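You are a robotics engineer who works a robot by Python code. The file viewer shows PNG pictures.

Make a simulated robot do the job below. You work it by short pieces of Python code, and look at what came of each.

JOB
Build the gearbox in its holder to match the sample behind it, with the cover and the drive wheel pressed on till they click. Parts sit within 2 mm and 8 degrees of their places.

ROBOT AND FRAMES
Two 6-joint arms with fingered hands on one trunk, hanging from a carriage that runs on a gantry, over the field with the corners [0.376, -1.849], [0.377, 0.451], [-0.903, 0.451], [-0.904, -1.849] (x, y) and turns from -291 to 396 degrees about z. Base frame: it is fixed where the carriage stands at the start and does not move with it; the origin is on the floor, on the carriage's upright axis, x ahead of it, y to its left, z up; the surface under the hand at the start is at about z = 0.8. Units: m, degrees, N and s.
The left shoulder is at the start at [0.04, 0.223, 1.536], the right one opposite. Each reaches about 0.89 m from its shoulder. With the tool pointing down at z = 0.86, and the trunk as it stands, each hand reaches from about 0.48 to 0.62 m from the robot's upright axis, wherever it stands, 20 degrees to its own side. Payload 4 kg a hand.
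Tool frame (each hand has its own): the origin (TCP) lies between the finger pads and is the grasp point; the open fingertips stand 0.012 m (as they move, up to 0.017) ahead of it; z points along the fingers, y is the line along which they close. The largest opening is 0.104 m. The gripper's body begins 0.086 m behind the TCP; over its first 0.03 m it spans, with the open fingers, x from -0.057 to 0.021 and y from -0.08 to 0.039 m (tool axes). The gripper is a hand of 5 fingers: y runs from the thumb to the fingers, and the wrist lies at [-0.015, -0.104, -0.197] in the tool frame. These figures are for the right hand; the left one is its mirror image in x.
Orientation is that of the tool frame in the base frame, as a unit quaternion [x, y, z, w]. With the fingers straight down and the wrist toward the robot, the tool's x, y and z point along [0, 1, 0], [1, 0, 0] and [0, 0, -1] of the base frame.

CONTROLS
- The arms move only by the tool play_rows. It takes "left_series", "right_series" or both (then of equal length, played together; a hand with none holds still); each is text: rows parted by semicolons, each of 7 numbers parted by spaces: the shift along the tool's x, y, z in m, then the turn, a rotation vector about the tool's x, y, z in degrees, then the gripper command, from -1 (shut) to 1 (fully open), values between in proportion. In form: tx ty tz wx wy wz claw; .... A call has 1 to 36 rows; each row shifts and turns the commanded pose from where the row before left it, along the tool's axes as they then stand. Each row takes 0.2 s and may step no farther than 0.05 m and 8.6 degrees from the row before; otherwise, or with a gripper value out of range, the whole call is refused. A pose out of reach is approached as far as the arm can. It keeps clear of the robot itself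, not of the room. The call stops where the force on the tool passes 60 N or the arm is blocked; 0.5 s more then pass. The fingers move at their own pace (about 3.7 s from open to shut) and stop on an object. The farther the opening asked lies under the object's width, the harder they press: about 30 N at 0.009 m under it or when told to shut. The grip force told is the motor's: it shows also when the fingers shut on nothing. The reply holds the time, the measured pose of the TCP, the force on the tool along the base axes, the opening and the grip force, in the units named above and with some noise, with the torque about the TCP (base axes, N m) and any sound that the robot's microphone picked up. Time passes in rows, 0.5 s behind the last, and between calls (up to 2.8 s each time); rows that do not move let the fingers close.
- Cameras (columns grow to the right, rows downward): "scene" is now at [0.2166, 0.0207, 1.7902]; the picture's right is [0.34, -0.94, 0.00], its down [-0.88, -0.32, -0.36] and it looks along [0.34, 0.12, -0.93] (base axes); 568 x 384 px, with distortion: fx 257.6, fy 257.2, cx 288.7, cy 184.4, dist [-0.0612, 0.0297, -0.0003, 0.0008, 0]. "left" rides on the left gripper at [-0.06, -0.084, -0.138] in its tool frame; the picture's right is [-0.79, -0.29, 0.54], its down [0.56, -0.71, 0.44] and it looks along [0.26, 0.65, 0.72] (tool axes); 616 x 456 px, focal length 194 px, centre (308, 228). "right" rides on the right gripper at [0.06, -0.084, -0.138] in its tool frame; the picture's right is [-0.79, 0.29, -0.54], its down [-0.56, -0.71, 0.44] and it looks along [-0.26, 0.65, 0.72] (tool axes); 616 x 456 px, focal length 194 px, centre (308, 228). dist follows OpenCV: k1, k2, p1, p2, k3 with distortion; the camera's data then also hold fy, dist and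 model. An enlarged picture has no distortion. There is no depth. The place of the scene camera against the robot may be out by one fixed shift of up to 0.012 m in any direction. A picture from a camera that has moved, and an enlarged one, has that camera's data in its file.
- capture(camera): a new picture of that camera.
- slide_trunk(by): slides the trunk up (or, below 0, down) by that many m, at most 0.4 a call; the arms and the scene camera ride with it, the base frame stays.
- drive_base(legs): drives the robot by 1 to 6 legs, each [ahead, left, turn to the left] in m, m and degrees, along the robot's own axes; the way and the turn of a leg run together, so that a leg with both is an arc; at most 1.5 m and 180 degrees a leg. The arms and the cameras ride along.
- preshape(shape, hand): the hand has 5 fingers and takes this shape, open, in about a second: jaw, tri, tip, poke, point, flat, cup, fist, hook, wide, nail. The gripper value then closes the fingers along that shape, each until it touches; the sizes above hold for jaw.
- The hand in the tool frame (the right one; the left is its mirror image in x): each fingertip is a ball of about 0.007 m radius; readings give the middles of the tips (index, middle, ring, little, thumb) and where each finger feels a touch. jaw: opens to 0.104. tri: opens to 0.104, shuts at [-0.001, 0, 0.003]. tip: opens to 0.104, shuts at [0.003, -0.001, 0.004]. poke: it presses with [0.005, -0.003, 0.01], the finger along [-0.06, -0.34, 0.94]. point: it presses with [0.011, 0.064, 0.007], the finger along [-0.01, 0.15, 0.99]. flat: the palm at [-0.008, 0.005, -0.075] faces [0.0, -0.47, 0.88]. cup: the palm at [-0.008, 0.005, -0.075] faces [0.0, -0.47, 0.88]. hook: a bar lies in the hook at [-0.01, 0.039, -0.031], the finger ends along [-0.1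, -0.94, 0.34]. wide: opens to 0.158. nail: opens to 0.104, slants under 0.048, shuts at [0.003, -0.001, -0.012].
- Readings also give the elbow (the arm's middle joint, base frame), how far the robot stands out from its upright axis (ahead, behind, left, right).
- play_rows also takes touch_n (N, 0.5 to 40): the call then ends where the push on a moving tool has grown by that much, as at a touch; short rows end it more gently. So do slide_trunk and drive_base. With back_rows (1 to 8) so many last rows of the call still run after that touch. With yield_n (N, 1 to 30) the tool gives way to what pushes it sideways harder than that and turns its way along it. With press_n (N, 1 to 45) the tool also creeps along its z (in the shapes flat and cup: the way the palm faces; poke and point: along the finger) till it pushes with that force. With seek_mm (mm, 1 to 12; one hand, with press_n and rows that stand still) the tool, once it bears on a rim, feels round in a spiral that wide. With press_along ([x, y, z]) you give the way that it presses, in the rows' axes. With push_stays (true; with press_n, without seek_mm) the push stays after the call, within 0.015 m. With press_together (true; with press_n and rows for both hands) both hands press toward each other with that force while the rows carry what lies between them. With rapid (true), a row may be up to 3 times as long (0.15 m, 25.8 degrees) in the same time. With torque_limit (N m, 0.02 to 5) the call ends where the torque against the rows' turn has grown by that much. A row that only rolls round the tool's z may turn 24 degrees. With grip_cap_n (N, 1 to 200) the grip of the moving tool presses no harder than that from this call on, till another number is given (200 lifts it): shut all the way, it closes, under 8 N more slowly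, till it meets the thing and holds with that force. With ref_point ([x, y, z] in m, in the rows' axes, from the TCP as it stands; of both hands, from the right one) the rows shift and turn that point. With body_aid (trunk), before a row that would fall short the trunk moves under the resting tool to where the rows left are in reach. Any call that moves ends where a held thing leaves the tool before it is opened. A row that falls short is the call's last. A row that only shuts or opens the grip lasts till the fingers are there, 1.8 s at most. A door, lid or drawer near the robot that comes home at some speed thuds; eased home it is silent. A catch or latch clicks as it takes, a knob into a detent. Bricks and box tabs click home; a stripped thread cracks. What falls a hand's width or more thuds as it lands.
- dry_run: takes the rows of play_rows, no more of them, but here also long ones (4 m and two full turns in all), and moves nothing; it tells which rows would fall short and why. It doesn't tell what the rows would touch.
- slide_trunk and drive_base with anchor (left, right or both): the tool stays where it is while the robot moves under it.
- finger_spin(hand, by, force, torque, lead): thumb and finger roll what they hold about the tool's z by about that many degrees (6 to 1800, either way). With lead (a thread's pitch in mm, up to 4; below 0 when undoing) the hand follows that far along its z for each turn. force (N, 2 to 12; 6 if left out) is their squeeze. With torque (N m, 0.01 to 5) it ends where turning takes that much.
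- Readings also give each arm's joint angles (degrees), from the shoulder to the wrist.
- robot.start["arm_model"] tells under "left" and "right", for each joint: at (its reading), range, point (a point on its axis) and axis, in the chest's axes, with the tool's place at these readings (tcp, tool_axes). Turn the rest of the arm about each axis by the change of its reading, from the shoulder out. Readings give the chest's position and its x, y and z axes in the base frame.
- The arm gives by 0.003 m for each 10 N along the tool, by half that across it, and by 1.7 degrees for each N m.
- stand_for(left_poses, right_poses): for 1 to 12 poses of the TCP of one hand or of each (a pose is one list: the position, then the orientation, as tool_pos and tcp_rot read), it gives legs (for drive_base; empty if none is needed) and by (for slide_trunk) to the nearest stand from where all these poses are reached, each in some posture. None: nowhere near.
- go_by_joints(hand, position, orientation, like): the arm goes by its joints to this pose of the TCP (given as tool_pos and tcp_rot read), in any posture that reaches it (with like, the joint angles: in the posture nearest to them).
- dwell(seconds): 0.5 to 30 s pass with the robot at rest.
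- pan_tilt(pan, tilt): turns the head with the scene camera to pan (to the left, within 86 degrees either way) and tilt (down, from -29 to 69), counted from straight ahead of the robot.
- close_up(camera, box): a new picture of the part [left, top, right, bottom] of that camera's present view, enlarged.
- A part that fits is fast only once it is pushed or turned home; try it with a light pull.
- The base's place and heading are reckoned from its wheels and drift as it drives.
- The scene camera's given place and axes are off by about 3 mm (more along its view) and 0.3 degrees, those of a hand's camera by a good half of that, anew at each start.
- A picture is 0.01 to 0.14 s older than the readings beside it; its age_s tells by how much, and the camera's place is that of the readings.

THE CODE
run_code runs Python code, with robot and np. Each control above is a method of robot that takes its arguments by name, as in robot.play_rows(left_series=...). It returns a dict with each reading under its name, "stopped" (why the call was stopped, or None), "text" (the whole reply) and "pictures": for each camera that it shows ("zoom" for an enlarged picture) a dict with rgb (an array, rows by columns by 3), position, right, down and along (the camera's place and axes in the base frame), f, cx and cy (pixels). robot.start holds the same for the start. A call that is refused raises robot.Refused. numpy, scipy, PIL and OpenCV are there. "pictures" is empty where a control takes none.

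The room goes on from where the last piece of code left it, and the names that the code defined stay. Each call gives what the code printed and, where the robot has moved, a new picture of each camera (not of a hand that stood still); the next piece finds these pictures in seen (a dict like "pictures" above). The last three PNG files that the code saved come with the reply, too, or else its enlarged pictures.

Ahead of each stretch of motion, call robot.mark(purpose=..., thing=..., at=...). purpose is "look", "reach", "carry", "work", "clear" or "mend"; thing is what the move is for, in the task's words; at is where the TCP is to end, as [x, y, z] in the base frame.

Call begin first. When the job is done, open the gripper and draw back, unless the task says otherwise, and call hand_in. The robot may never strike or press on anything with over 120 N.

Request:
begin()

```text
The code runs in /workdir/runs/start0.
time_s: 0.0
left_tool_pos: [0.3104, 0.3283, 1.0964]
left_tcp_rot: [0.707, 0.707, 0.001, 0.001]
left_force: [-0.3, -0.5, 0.4]
left_torque: [0.05, 0.02, 0.0]
left_gripper_width: 0.1037
left_gripper_force: 0.0
left_shape: jaw
left_fingertips: [[-0.0113, 0.0579, 0.0029], [0.0105, 0.059, 0.0046], [0.0317, 0.0591, -0.0009], [0.0559, 0.0544, -0.018], [-0.0002, -0.0591, 0.0016]]
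left_joint angles: [-34.3, 25.0, 0.0, 136.2, 8.7, -63.4, 19.9]
left_elbow: [-0.1109, 0.3689, 1.2624]
right_tool_pos: [0.6129, -0.025, 1.0016]
right_tcp_rot: [0.707, 0.707, 0.0, 0.0]
right_force: [-0.1, -0.4, 0.3]
right_torque: [0.01, -0.03, -0.02]
right_gripper_width: 0.1037
right_gripper_force: 0.0
right_shape: jaw
right_fingertips: [[0.0113, 0.0577, 0.0029], [-0.0099, 0.0596, 0.0034], [-0.0313, 0.0594, -0.0005], [-0.0553, 0.0546, -0.0184], [0.0, -0.0593, 0.0024]]
right_joint angles: [25.1, -13.6, 0.0, 61.8, 162.8, 50.9, -171.8]
right_elbow: [0.2092, -0.143, 1.2469]
trunk travel left (down, up): [-0.709, 0.091]
robot x, y, heading: [0.002, -0.0019, -0.1]
stands out: [0.687, 0.18, 0.439, 0.29]
chest position: [-0.0002, 0.0003, 1.5368]
chest axes: [[1.0, 0.0, 0.0], [0.0, 1.0, 0.0], [0.0, 0.0, 1.0]]
head pan, tilt: [20.1, 68.8]
at 0 s; pictures: scene, right, left
```

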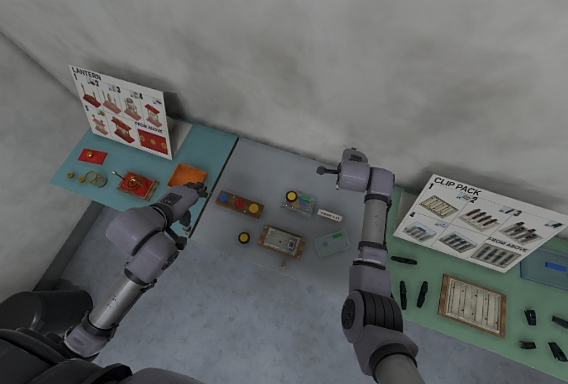

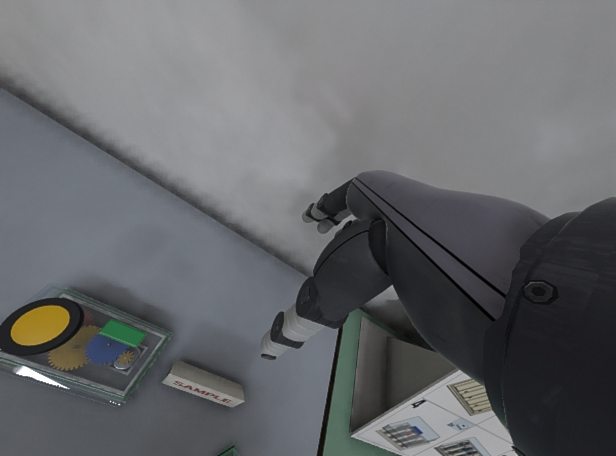

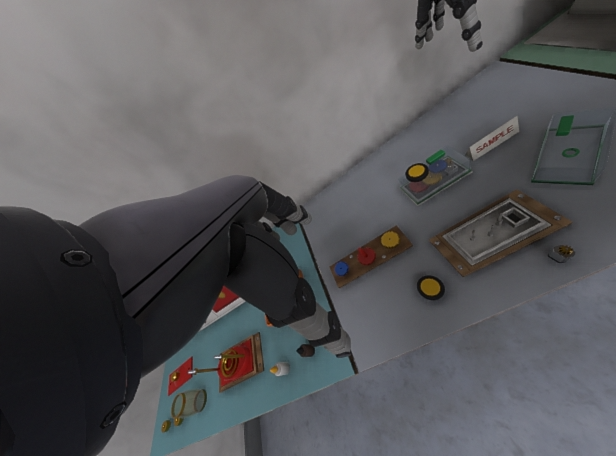

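```python
from PIL import Image
import cv2, json
print(robot.start.keys())
print(robot.start['arm_model'])
for k,v in robot.start['pictures'].items():
    print(k,{a:b for a,b in v.items() if a!='rgb'})
r=robot.close_up(camera='scene',box=[200,170,370,285])
z=r['pictures']['zoom']; print(z['rgb'].shape,{a:b for a,b in z.items() if a!='rgb'})
Z={'s_all':z}
```

```text
dict_keys(['stopped', 'text', 'time_s', 'left_tool_pos', 'left_tcp_rot', 'left_force', 'left_torque', 'left_gripper_width', 'left_gripper_force', 'left_shape', 'left_fingertips', 'left_joint angles', 'left_elbow', 'right_tool_pos', 'right_tcp_rot', 'right_force', 'right_torque', 'right_gripper_width', 'right_gripper_force', 'right_shape', 'right_fingertips', 'right_joint angles', 'right_elbow', 'trunk travel left (down, up)', 'robot x, y, heading', 'stands out', 'chest position', 'chest axes', 'head pan, tilt', 'pictures', 'arm_model'])
{'left': {'at': [-34.33, 25.05, 0.0, 136.25, 8.68, -63.4, 19.95], 'range': [[-66.0, 170.0], [-23.0, 147.0], [0.0, 0.0], [2.0, 144.0], [-164.0, 164.0], [-115.0, 115.0], [-172.0, 172.0]], 'point': [[0.04, 0.1523, 0.0], [0.04, 0.223, 0.0], [-0.0128, 0.2667, -0.0772], [-0.1109, 0.3687, -0.2745], [-0.0106, 0.3473, -0.2876], [0.204, 0.3419, -0.2432], [0.2372, 0.3419, -0.287]], 'axis': [[0.0, -1.0, 0.0], [0.8258, 0.0, -0.564], [0.0, 0.0, 0.0], [-0.2388, -0.906, -0.3496], [-0.9401, 0.3058, -0.1503], [-0.2727, -0.9398, -0.2061], [-0.6037, 0.0003, 0.7972]], 'slides': [False, False, False, False, False, False, False], 'tcp': [0.3088, 0.3268, -0.4402], 'tool_axes': [[0.0008, 1.0, 0.0002], [1.0, -0.0008, 0.0023], [0.0023, 0.0002, -1.0]]}, 'right': {'at': [25.12, -13.57, 0.0, 61.79, 162.77, 50.87, -171.76], 'range': [[-66.0, 170.0], [-23.0, 147.0], [0.0, 0.0], [2.0, 144.0], [-164.0, 164.0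], [-115.0, 115.0], [-172.0, 172.0]], 'point': [[0.04, -0.1524, 0.0], [0.04, -0.223, 0.0], [0.0826, -0.1988, -0.0908], [0.2094, -0.1423, -0.29], [0.3056, -0.125, -0.3237], [0.507, -0.0398, -0.3379], [0.5401, -0.0398, -0.3819]], 'axis': [[0.0, -1.0, 0.0], [-0.9054, 0.0, -0.4245], [0.0, 0.0, 0.0], [0.0996, -0.9721, -0.2124], [0.9929, 0.1109, -0.042], [-0.1142, 0.9897, -0.0864], [0.6018, -0.0003, -0.7987]], 'slides': [False, False, False, False, False, False, False], 'tcp': [0.6115, -0.0249, -0.5352], 'tool_axes': [[0.0002, 1.0, -0.0002], [1.0, -0.0002, -0.0001], [-0.0001, -0.0002, -1.0]]}}
scene {'position': array([0.2166, 0.0207, 1.7902]), 'right': array([ 0.3435, -0.9392,  0.    ]), 'down': array([-0.8753, -0.3202, -0.3624]), 'along': array([ 0.3403,  0.1245, -0.932 ]), 'f': 257.6, 'cx': 288.7, 'cy': 184.4, 'fy': 257.2, 'dist': array([-0.0612,  0.0297, -0.0003,  0.0008,  0.    ]), 'model': 'radial', 'age_s': 0.018}
right {'position': array([0.5281, 0.0354, 1.1397]), 'right': array([ 0.2881, -0.7884,  0.5435]), 'down': array([-0.7068, -0.5581, -0.4349]), 'along': array([ 0.6461, -0.2588, -0.718 ]), 'f': 193.8, 'cx': 308.0, 'cy': 228.0, 'age_s': 0.042}
left {'position': array([0.2243, 0.2676, 1.2343]), 'right': array([-0.2878, -0.7889, -0.5429]), 'down': array([-0.7028,  0.5591, -0.44  ]), 'along': array([ 0.6506,  0.2549, -0.7154]), 'f': 193.8, 'cx': 308.0, 'cy': 228.0, 'age_s': 0.036}
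(383, 568, 3) {'position': array([0.2166, 0.0207, 1.7902]), 'right': array([ 0.3435, -0.9392,  0.    ]), 'down': array([-0.8753, -0.3202, -0.3624]), 'along': array([ 0.3403,  0.1245, -0.932 ]), 'f': 843.8, 'cx': 296.7, 'cy': 47.5, 'age_s': 0.018}
at 0 s; pictures: 002_zoom.png
```

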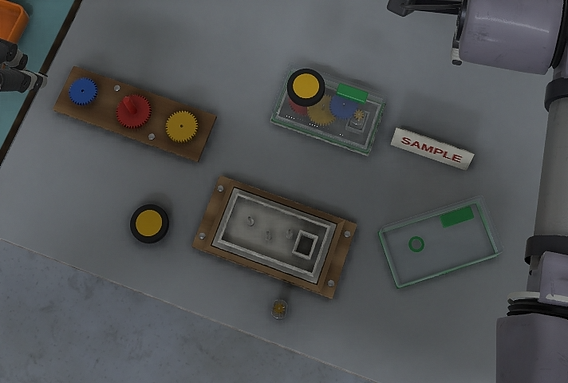

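```python
def zoom(cam,box,name=None,scale=2):
    r=robot.close_up(camera=cam,box=[int(b) for b in box])
    z=r['pictures']['zoom']
    if name:
        Z[name]=z
        im=Image.fromarray(z['rgb']); im=im.resize((int(im.width*scale),int(im.height*scale)),Image.LANCZOS); im.save(name+'.png')
    return z
zoom('scene',[270,183,326,221],'s_sample')
zoom('scene',[250,220,316,268],'s_holder')
zoom('right',[0,270,200,418],'r_sample')
```

```text
at 0 s; pictures: s_sample.png, s_holder.png, r_sample.png
```

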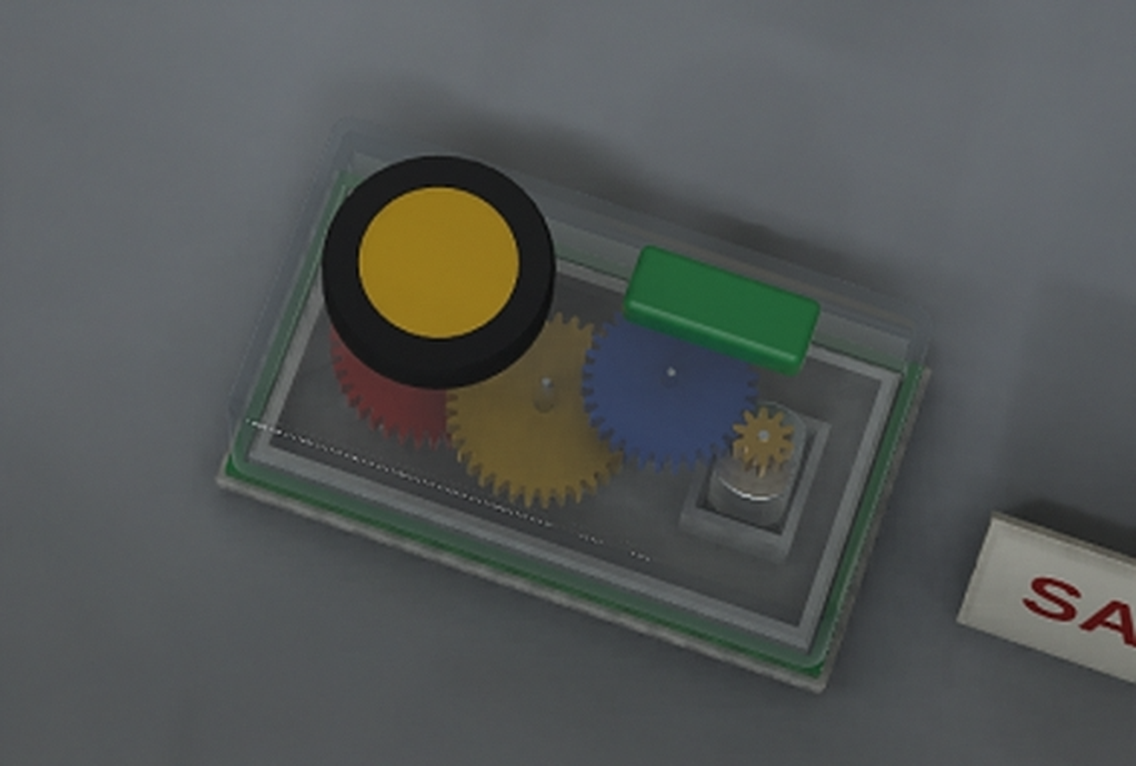

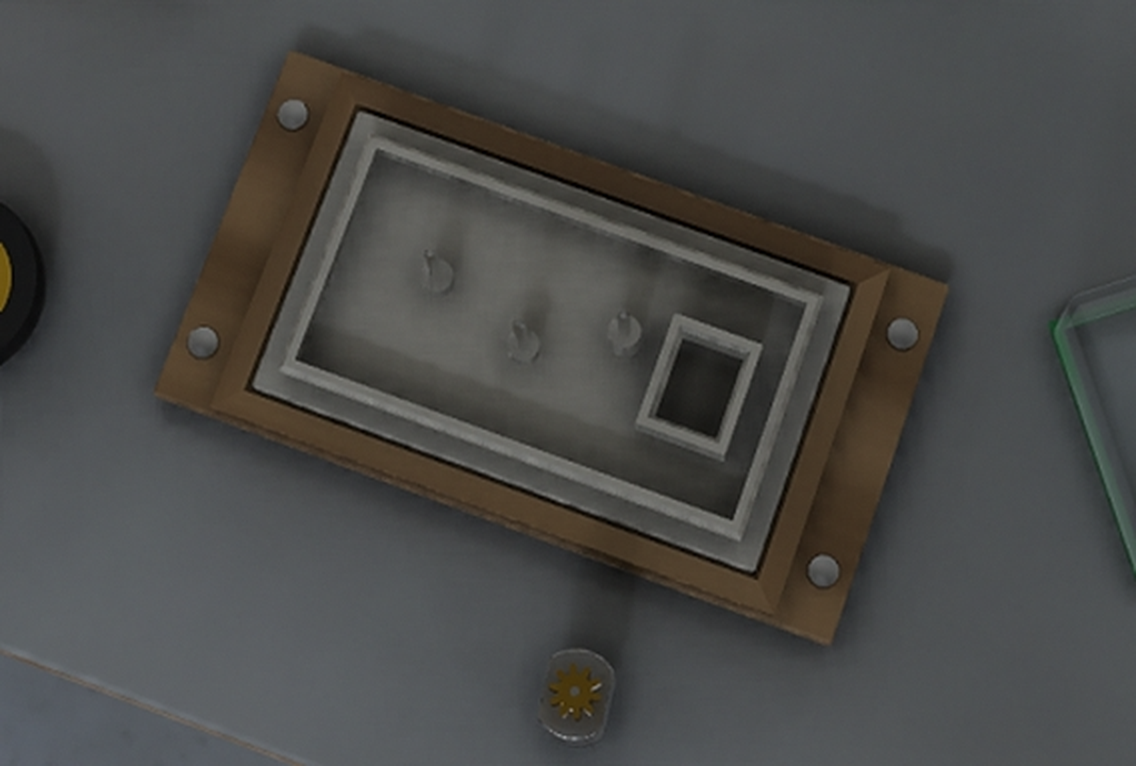

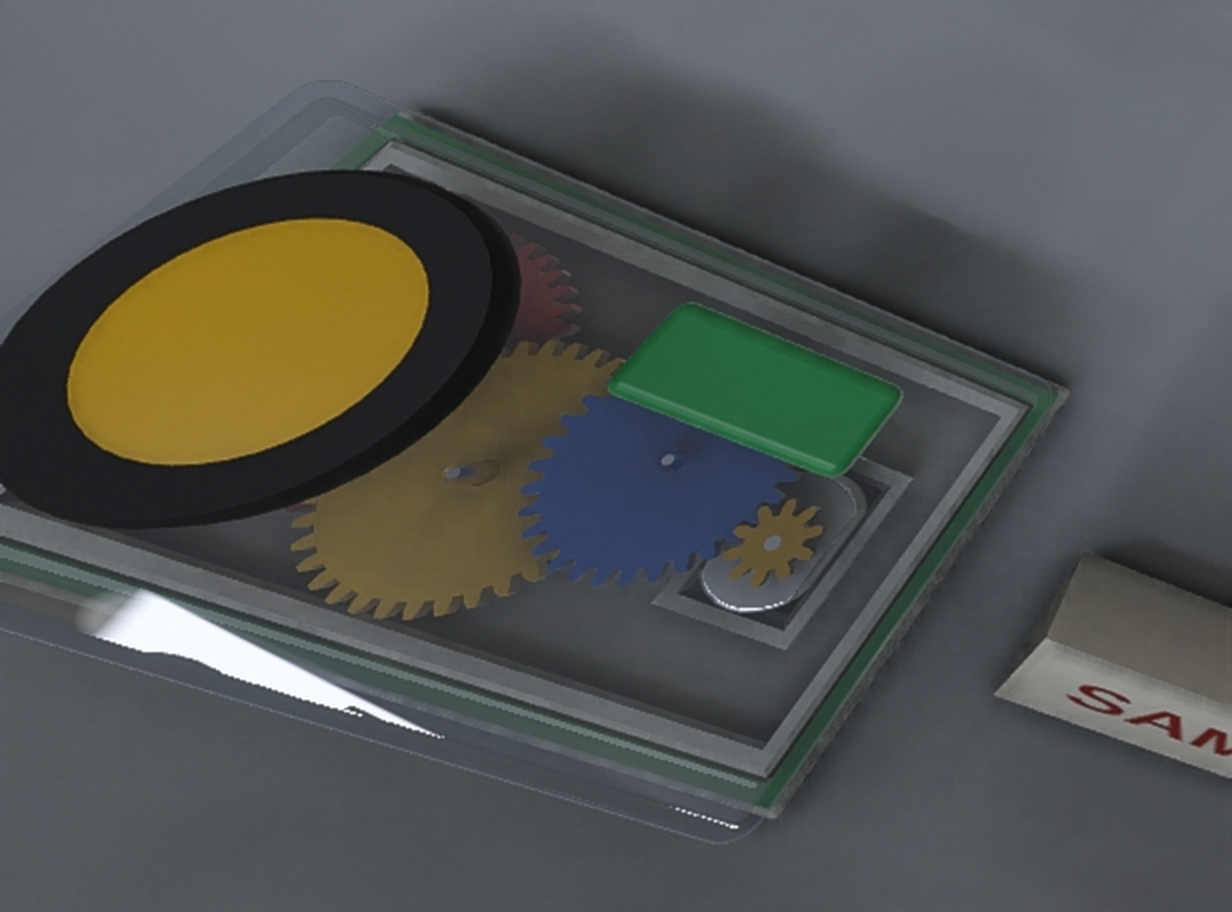

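```python
zoom('left',[322,218,422,292],'l_gears')
zoom('left',[425,175,585,293],'l_holder')
zoom('left',[390,140,490,214],'l_sample')
```

```text
at 0 s; pictures: l_gears.png, l_holder.png, l_sample.png
```

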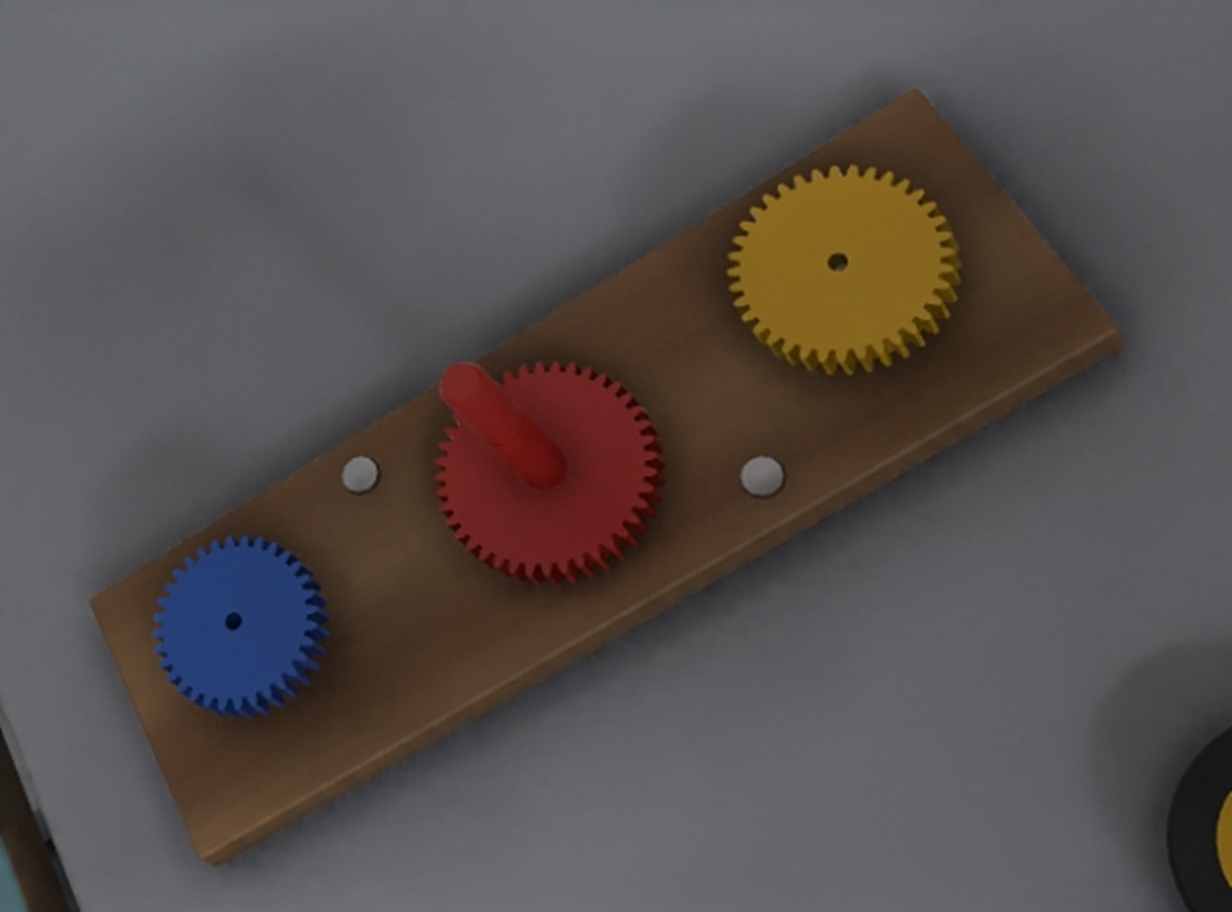

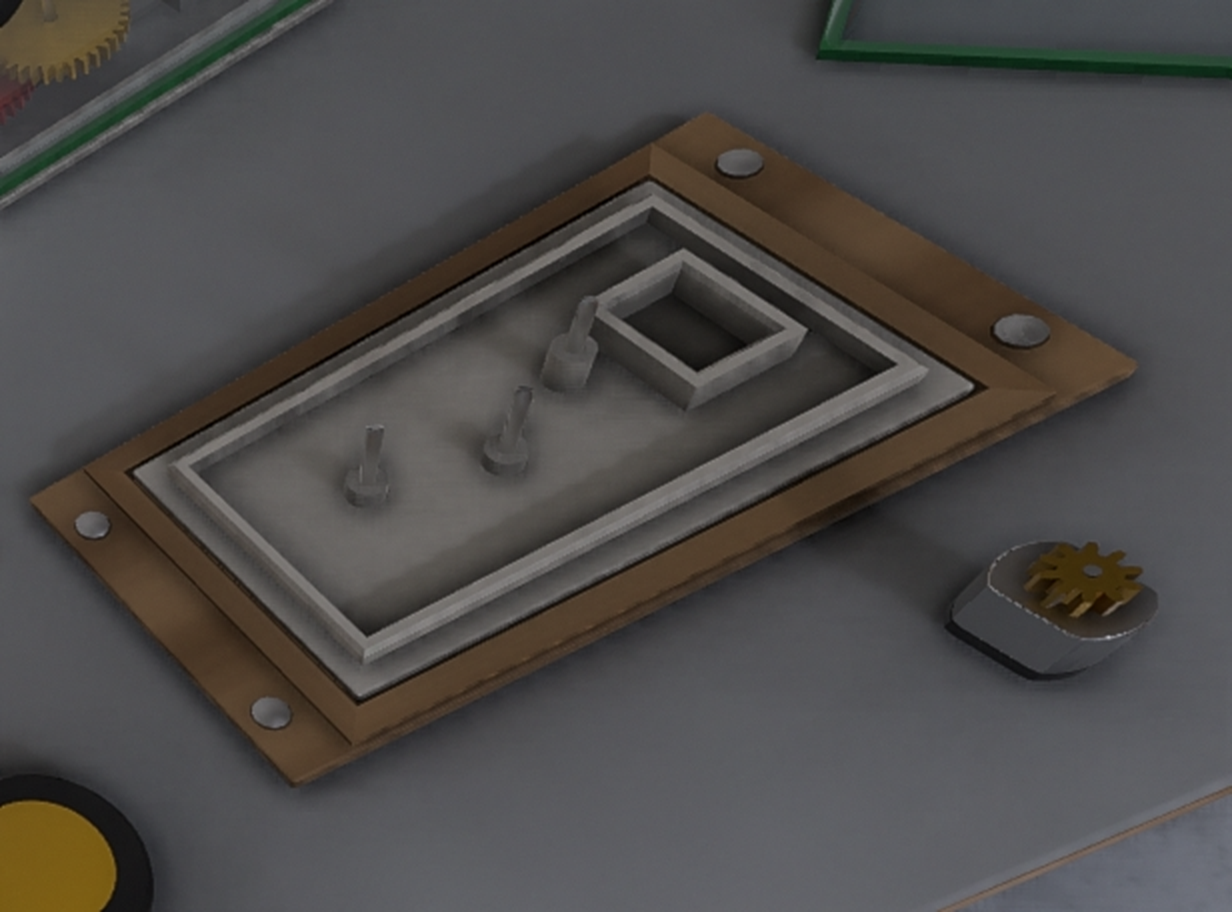

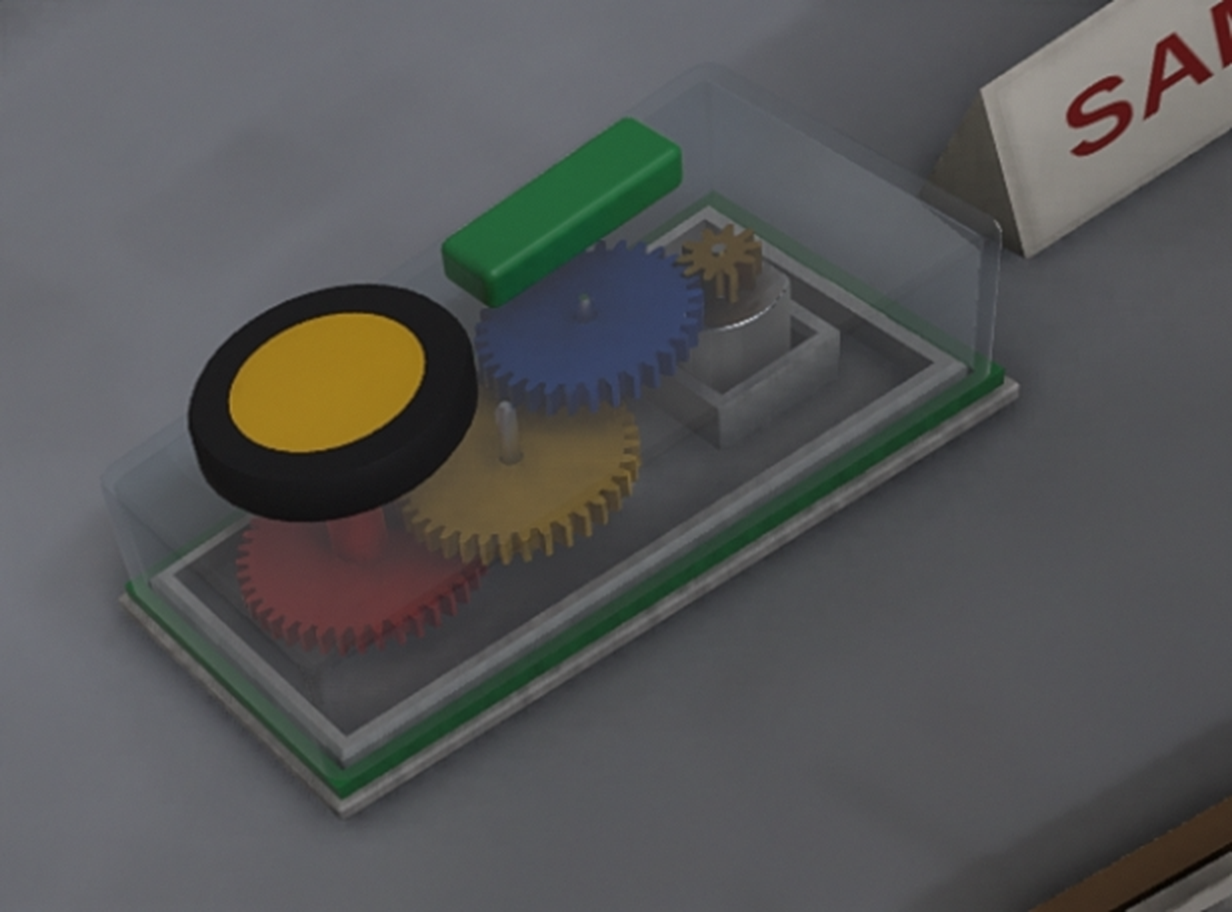

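```python
zoom('scene',[212,185,268,223],'s_gears')
zoom('scene',[304,225,358,261],'s_cover')
zoom('left',[516,105,616,195],'l_cover')
```

```text
at 0 s; pictures: s_gears.png, s_cover.png, l_cover.png
```

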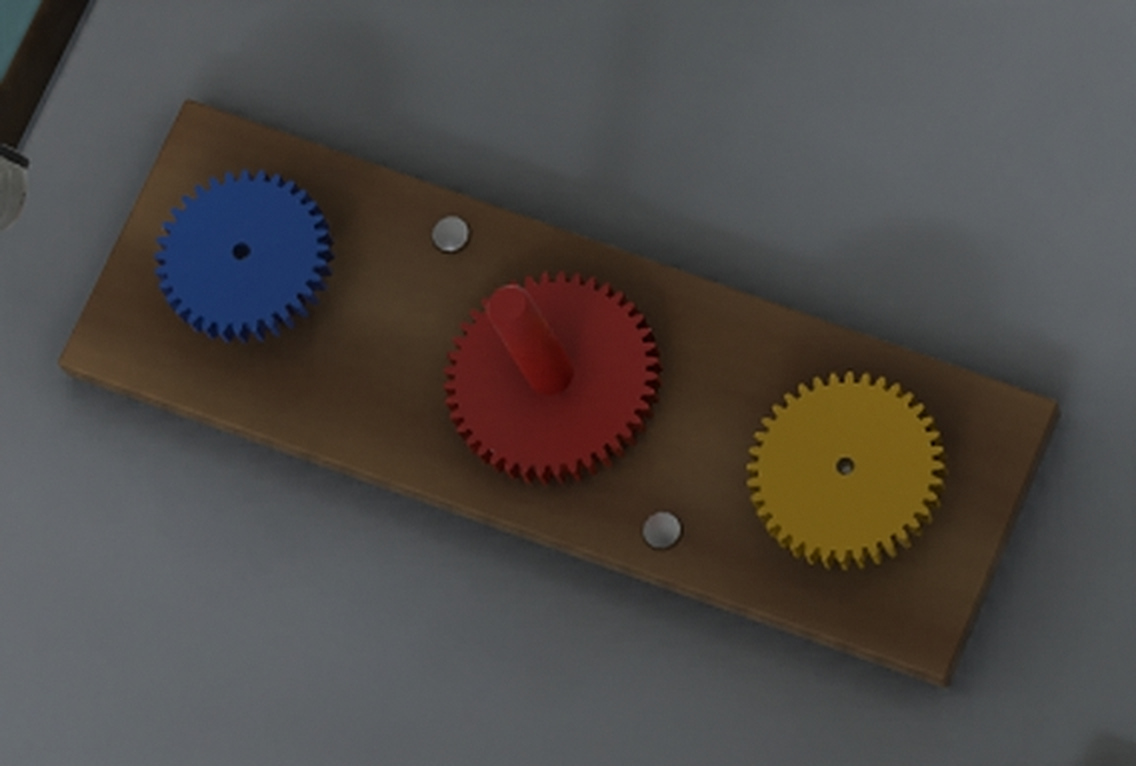

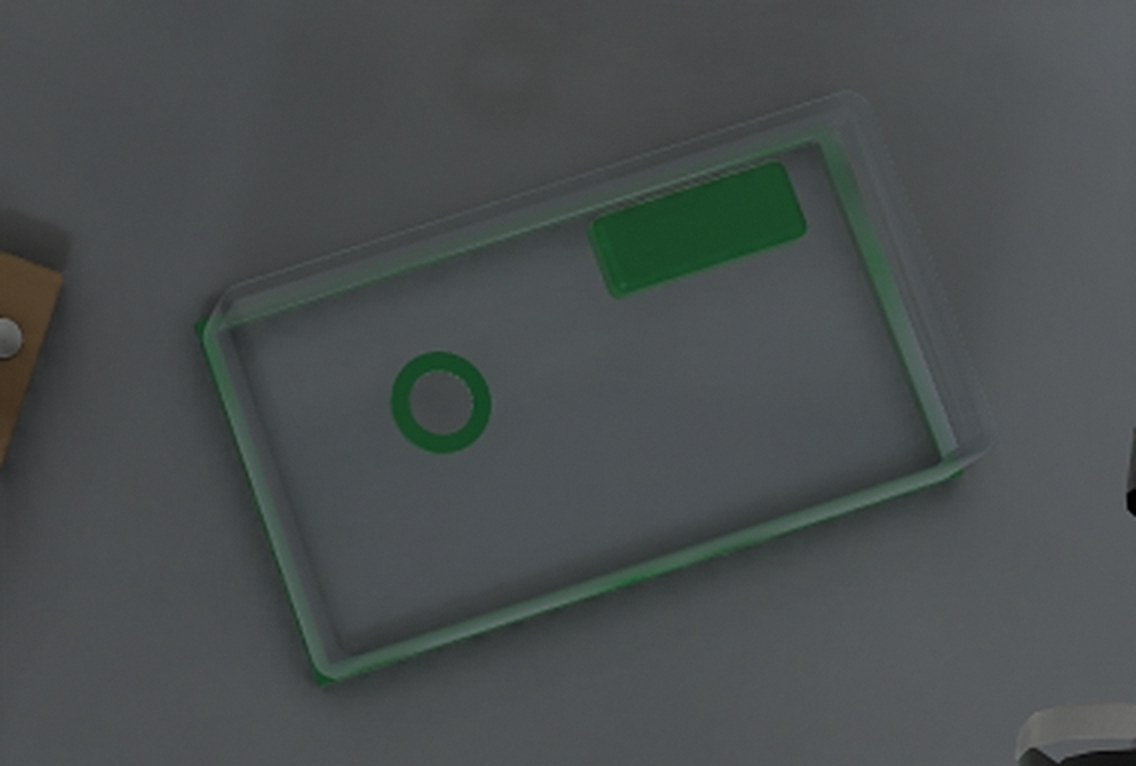

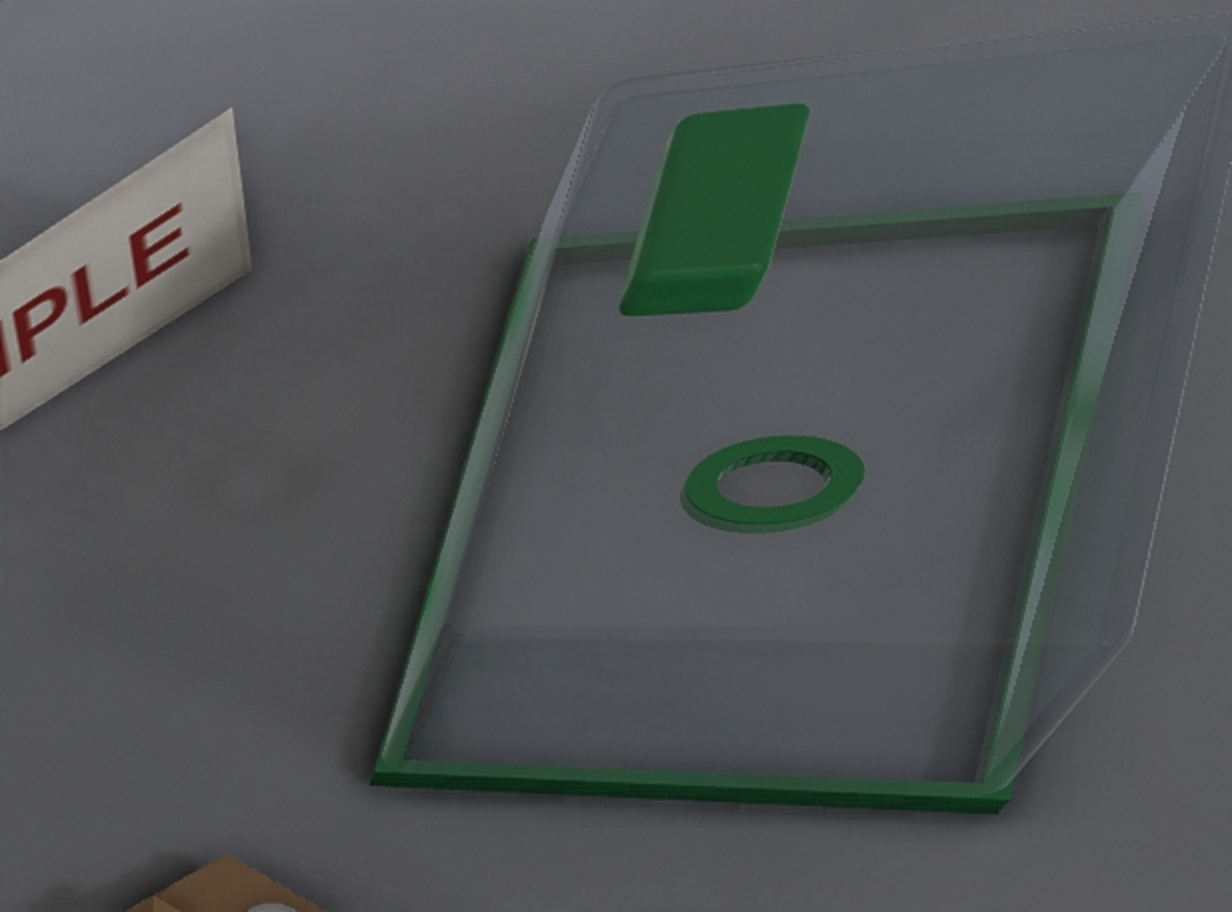

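```python
zoom('left',[535,235,589,275],'l_motor')
zoom('left',[404,268,458,308],'l_wheel')
zoom('scene',[230,225,300,272],'s_wheel')
```

```text
at 0 s; pictures: l_motor.png, l_wheel.png, s_wheel.png
```

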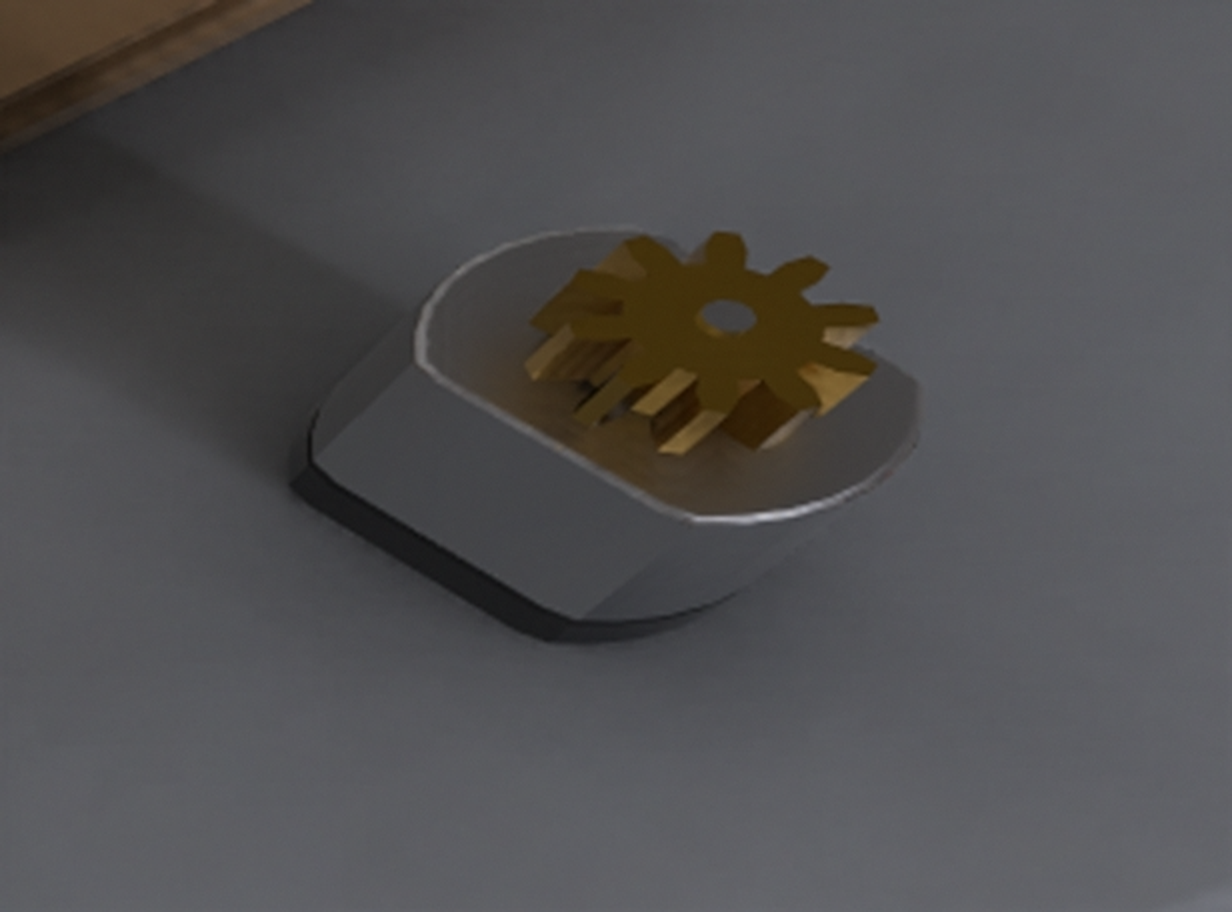

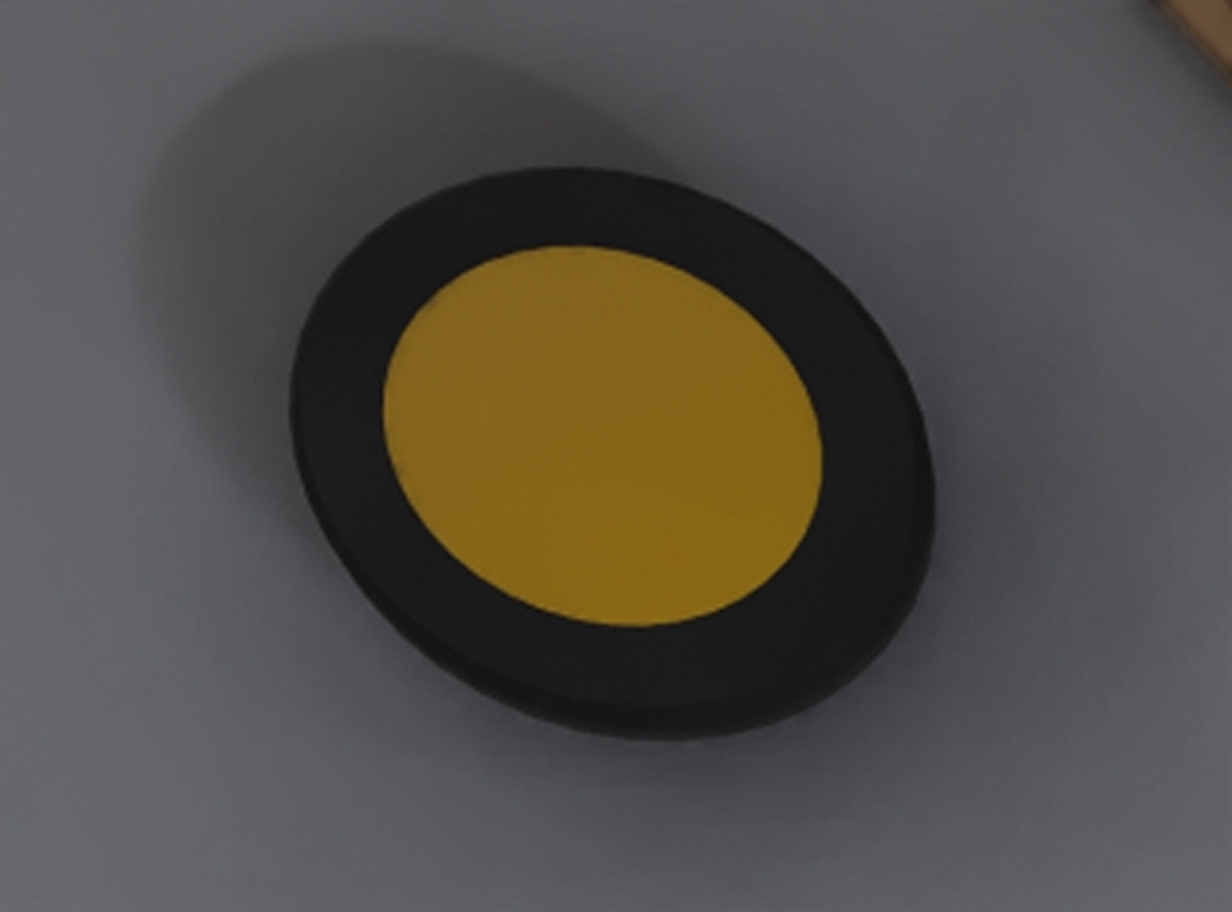

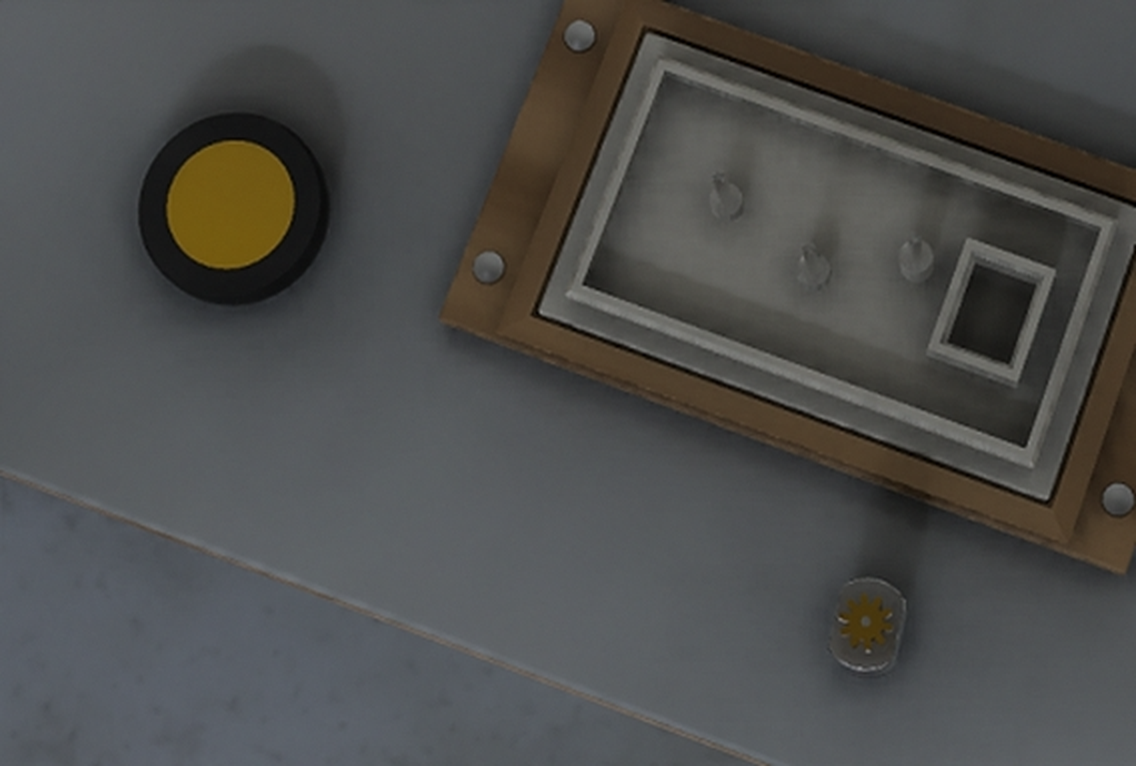

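```python
np.set_printoptions(precision=4,suppress=True,linewidth=160)
from scipy.spatial.transform import Rotation as Rot
from scipy.optimize import least_squares
def ray(z,u,v,s=2):
    if isinstance(z,str): z=Z[z]
    d=z['along']+z['right']*(u/s-z['cx'])/z['f']+z['down']*(v/s-z['cy'])/z['f']
    return np.array(z['position']),d/np.linalg.norm(d)
def tri(obs):
    A=np.zeros((3,3));b=np.zeros(3);rs=[ray(*o) for o in obs]
    for p,d in rs:
        M=np.eye(3)-np.outer(d,d);A+=M;b+=M@p
    x=np.linalg.solve(A,b)
    return x,[round(float(np.linalg.norm(np.cross(x-p,d)))*1000,1) for p,d in rs]
def onz(z,u,v,h,s=2):
    p,d=ray(z,u,v,s);return p+d*(h-p[2])/d[2]
def proj(z,P,s=2):
    if isinstance(z,str): z=Z[z]
    q=np.array(P)-z['position'];a=q@z['along']
    return np.stack([(z['cx']+z['f']*(q@z['right'])/a)*s,(z['cy']+z['f']*(q@z['down'])/a)*s],-1)
OBS={
'scr_fl':[('s_holder',292,114),('l_holder',92,524)],
'scr_nl':[('s_holder',203,342),('l_holder',271,712)],
'scr_fr':[('s_holder',902,333),('l_holder',740,162)],
'scr_nr':[('s_holder',823,571),('l_holder',1021,330)],
'pinR':[('s_holder',428,256),('l_holder',375,428)],
'pinY':[('s_holder',517,326),('l_holder',525,389)],
'pinB':[('s_holder',623,318),('l_holder',589,299)],
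'gB':[('s_gears',241,251),('l_gears',233,621)],
'gY':[('s_gears',845,466),('l_gears',838,262)],
'gRtop':[('s_gears',506,302),('l_gears',461,383)],
'gs1':[('s_gears',450,233),('l_gears',360,474)],
'gs2':[('s_gears',662,529),('l_gears',762,475)],
'motor':[('s_holder',575,691),('l_motor',729,315)],
'wheel':[('s_wheel',231,204),('l_wheel',603,435)],
'ring':[('s_cover',441,402),('l_cover',774,479)],
'SpinY':[('s_sample',547,382),('r_sample',452,472),('l_sample',505,405)],
'SpinB':[('s_sample',671,372),('r_sample',668,460),('l_sample',585,298)],
'Smotor':[('s_sample',764,436),('r_sample',772,542),('l_sample',719,249)],
'Swheel':[('s_sample',439,262),('r_sample',252,340),('l_sample',328,381)],
}
for k,o in OBS.items():
    print(k,*tri(o))
    if len(o)==3: print('    LR',*tri(o[1:]))
```

```text
scr_fl [0.3814 0.1776 0.7988] [2.0, 2.0]
scr_nl [0.3231 0.1773 0.795 ] [2.0, 2.0]
scr_fr [0.3821 0.0186 0.7974] [1.2, 1.2]
scr_nr [0.3232 0.0181 0.7959] [1.2, 1.2]
pinR [0.3549 0.1289 0.8378] [1.9, 1.9]
pinY [0.3469 0.1035 0.8378] [1.9, 1.9]
pinB [0.3571 0.081  0.8374] [1.9, 1.9]
gB [0.4277 0.3723 0.8306] [1.9, 1.9]
gY [0.4315 0.2463 0.8188] [2.1, 2.1]
gRtop [0.4301 0.3104 0.8573] [1.6, 1.6]
gs1 [0.45   0.3415 0.8113] [1.9, 1.9]
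gs2 [0.4102 0.2784 0.8056] [2.2, 2.2]
motor [0.2759 0.0626 0.8218] [1.2, 1.2]
wheel [0.3151 0.2402 0.7996] [2.1, 2.1]
ring [ 0.3918 -0.0576  0.8318] [0.8, 0.8]
SpinY [0.5044 0.0965 0.8428] [4.1, 2.9, 1.4]
    LR [0.5035 0.0988 0.844 ] [0.4, 0.4]
SpinB [0.5144 0.0746 0.8423] [3.9, 2.9, 1.2]
    LR [0.5133 0.0769 0.8437] [0.4, 0.4]
Smotor [0.5095 0.0541 0.8387] [4.1, 3.2, 1.2]
    LR [0.5083 0.0567 0.8406] [0.4, 0.4]
Swheel [0.5118 0.1211 0.8679] [3.8, 2.6, 1.5]
    LR [0.5109 0.1232 0.8685] [0.4, 0.4]
at 0 s; pictures: none, as the robot has not moved
```

```python
for i in range(3):
    r=robot.capture(camera='left')
    print(r.keys()); print(r['text'][:300])
    p=r['pictures']['left']; print(p['position'],p['along'],p['right'])
print([m for m in dir(robot) if not m.startswith('_')])
```

```text
dict_keys(['stopped', 'text', 'taken', 'pictures'])
taken
[0.2243 0.2676 1.2343] [ 0.6506  0.2549 -0.7154] [-0.2878 -0.7889 -0.5429]
dict_keys(['stopped', 'text', 'taken', 'pictures'])
taken
[0.2243 0.2676 1.2343] [ 0.6506  0.2549 -0.7154] [-0.2878 -0.7889 -0.5429]
dict_keys(['stopped', 'text', 'taken', 'pictures'])
taken
[0.2243 0.2676 1.2343] [ 0.6506  0.2549 -0.7154] [-0.2878 -0.7889 -0.5429]
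['Refused', 'start']
at 0 s; pictures: none, as the robot has not moved
```

```python
AM=robot.start['arm_model']
print(robot.start['left_tool_pos'],robot.start['left_tcp_rot'],robot.start['right_tool_pos'],robot.start['left_joint angles'])
def fk(hand,q,pts=False):
    m=AM[hand];R=np.eye(3);t=np.zeros(3);P=[]
    for i in range(7):
        a=np.array(m['axis'][i]);p=np.array(m['point'][i]);P.append(R@p+t)
        if np.linalg.norm(a)<.5: continue
        Ri=Rot.from_rotvec(a/np.linalg.norm(a)*np.radians(q[i]-m['at'][i])).as_matrix()
        t=t+R@(p-Ri@p);R=R@Ri
    T=np.array(m['tool_axes']).T
    if pts: return R@np.array(m['tcp'])+t,R@T,np.array(P)
    return R@np.array(m['tcp'])+t,R@T
IDX=[0,1,3,4,5,6]
def ik(hand,p,R,q0):
    rg=np.array(AM[hand]['range'])[IDX]
    def f(x):
        q=np.zeros(7);q[IDX]=x;pp,RR=fk(hand,q)
        return np.r_[(pp-p)*1000,Rot.from_matrix(RR@R.T).as_rotvec()*200]
    x0=np.clip(np.array(q0)[IDX],rg[:,0]+.01,rg[:,1]-.01)
    s=least_squares(f,x0,bounds=(rg[:,0],rg[:,1]),max_nfev=60)
    q=np.zeros(7);q[IDX]=s.x
    return q,np.linalg.norm(s.fun),np.min(np.r_[s.x-rg[:,0],rg[:,1]-s.x])
R0=np.array([[0,1,0],[1,0,0],[0,0,-1.]]).T
def Rz(a): return Rot.from_euler('z',a,degrees=True).as_matrix()
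def Rdown(yaw): return Rz(yaw)@R0
def quat(R): return [float(x) for x in Rot.from_matrix(R).as_quat()]
qL=AM['left']['at'];qR=AM['right']['at']
for chest in ([0,0,1.5368],[-0.1,0.1,1.5368],[-0.15,0.1,1.45],[-0.1,0.1,1.4],[0,0,1.35],[0,0.1,1.35]):
    print('chest',chest)
    for hand,q0,pts in (('left',qL,{'gB':(0.428,0.372),'gY':(0.431,0.246),'wheel':(0.315,0.24),'pinR':(0.355,0.129),'pinB':(0.357,0.081)}),('right',qR,{'motor':(0.276,0.063),'cover':(0.405,-0.08),'hold':(0.352,0.098)})):
        for k,xy in pts.items():
            out=[]
            for yaw in (-90,-60,-30,0,30,60,90):
                q,e,mg=ik(hand,np.r_[xy,0.82]-chest,Rdown(yaw),q0)
                out.append(f'{yaw}:{"%d"%mg if e<1 else "x"}')
            print('  ',hand,k,out)
```

```text
[0.3104, 0.3283, 1.0964] [0.707, 0.707, 0.001, 0.001] [0.6129, -0.025, 1.0016] [-34.3, 25.0, 0.0, 136.2, 8.7, -63.4, 19.9]
chest [0, 0, 1.5368]
   left gB ['-90:x', '-60:x', '-30:40', '0:34', '30:29', '60:25', '90:23']
   left gY ['-90:x', '-60:30', '-30:26', '0:20', '30:17', '60:13', '90:12']
   left wheel ['-90:31', '-60:31', '-30:26', '0:19', '30:15', '60:11', '90:9']
   left pinR ['-90:18', '-60:17', '-30:12', '0:7', '30:5', '60:2', '90:1']
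   left pinB ['-90:13', '-60:11', '-30:6', '0:3', '30:2', '60:x', '90:x']
   right motor ['-90:x', '-60:x', '-30:x', '0:x', '30:x', '60:x', '90:x']
   right cover ['-90:x', '-60:3', '-30:7', '0:x', '30:x', '60:x', '90:x']
   right hold ['-90:x', '-60:x', '-30:x', '0:x', '30:x', '60:x', '90:x']
chest [-0.1, 0.1, 1.5368]
   left gB ['-90:x', '-60:x', '-30:x', '0:23', '30:13', '60:x', '90:x']
   left gY ['-90:x', '-60:x', '-30:17', '0:12', '30:x', '60:x', '90:x']
   left wheel ['-90:20', '-60:19', '-30:14', '0:9', '30:7', '60:4', '90:x']
   left pinR ['-90:x', '-60:8', '-30:4', '0:4', '30:2', '60:x', '90:x']
   left pinB ['-90:x', '-60:5', '-30:0', '0:3', '30:x', '60:x', '90:x']
   right motor ['-90:x', '-60:x', '-30:1', '0:3', '30:x', '60:x', '90:x']
   right cover ['-90:x', '-60:x', '-30:19', '0:x', '30:x', '60:x', '90:x']
   right hold ['-90:x', '-60:x', '-30:1', '0:7', '30:x', '60:x', '90:x']
chest [-0.15, 0.1, 1.45]
   left gB ['-90:x', '-60:x', '-30:28', '0:23', '30:18', '60:16', '90:x']
   left gY ['-90:x', '-60:20', '-30:15', '0:10', '30:8', '60:x', '90:x']
   left wheel ['-90:19', '-60:18', '-30:12', '0:6', '30:2', '60:1', '90:0']
   left pinR ['-90:9', '-60:6', '-30:1', '0:x', '30:x', '60:x', '90:x']
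   left pinB ['-90:6', '-60:2', '-30:x', '0:x', '30:x', '60:x', '90:x']
   right motor ['-90:x', '-60:x', '-30:x', '0:x', '30:x', '60:4', '90:x']
   right cover ['-90:x', '-60:15', '-30:11', '0:x', '30:x', '60:x', '90:x']
   right hold ['-90:x', '-60:x', '-30:x', '0:2', '30:x', '60:x', '90:x']
chest [-0.1, 0.1, 1.4]
   left gB ['-90:29', '-60:34', '-30:30', '0:23', '30:17', '60:13', '90:12']
   left gY ['-90:20', '-60:19', '-30:13', '0:7', '30:3', '60:1', '90:2']
   left wheel ['-90:18', '-60:16', '-30:9', '0:0', '30:x', '60:x', '90:x']
   left pinR ['-90:5', '-60:2', '-30:x', '0:x', '30:x', '60:x', '90:x']
   left pinB ['-90:0', '-60:x', '-30:x', '0:x', '30:x', '60:x', '90:x']
   right motor ['-90:x', '-60:x', '-30:x', '0:x', '30:x', '60:x', '90:x']
   right cover ['-90:11', '-60:12', '-30:7', '0:x', '30:x', '60:23', '90:x']
   right hold ['-90:x', '-60:x', '-30:x', '0:x', '30:x', '60:x', '90:x']
chest [0, 0, 1.35]
   left gB ['-90:19', '-60:40', '-30:42', '0:39', '30:32', '60:25', '90:22']
   left gY ['-90:16', '-60:33', '-30:28', '0:18', '30:9', '60:5', '90:5']
   left wheel ['-90:19', '-60:24', '-30:20', '0:14', '30:3', '60:x', '90:x']
   left pinR ['-90:12', '-60:11', '-30:1', '0:x', '30:x', '60:x', '90:x']
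   left pinB ['-90:5', '-60:1', '-30:x', '0:x', '30:x', '60:x', '90:x']
   right motor ['-90:x', '-60:x', '-30:x', '0:x', '30:x', '60:x', '90:x']
   right cover ['-90:x', '-60:x', '-30:x', '0:x', '30:x', '60:3', '90:8']
   right hold ['-90:x', '-60:x', '-30:x', '0:x', '30:x', '60:x', '90:x']
chest [0, 0.1, 1.35]
   left gB ['-90:17', '-60:35', '-30:34', '0:23', '30:13', '60:9', '90:8']
   left gY ['-90:14', '-60:17', '-30:8', '0:x', '30:x', '60:x', '90:x']
   left wheel ['-90:12', '-60:12', '-30:2', '0:x', '30:x', '60:x', '90:x']
   left pinR ['-90:x', '-60:x', '-30:x', '0:x', '30:x', '60:x', '90:x']
   left pinB ['-90:x', '-60:x', '-30:x', '0:x', '30:x', '60:x', '90:x']
   right motor ['-90:x', '-60:x', '-30:x', '0:x', '30:x', '60:x', '90:x']
   right cover ['-90:4', '-60:7', '-30:6', '0:x', '30:x', '60:23', '90:14']
   right hold ['-90:x', '-60:x', '-30:x', '0:x', '30:x', '60:x', '90:x']
at 0 s; pictures: none, as the robot has not moved
```

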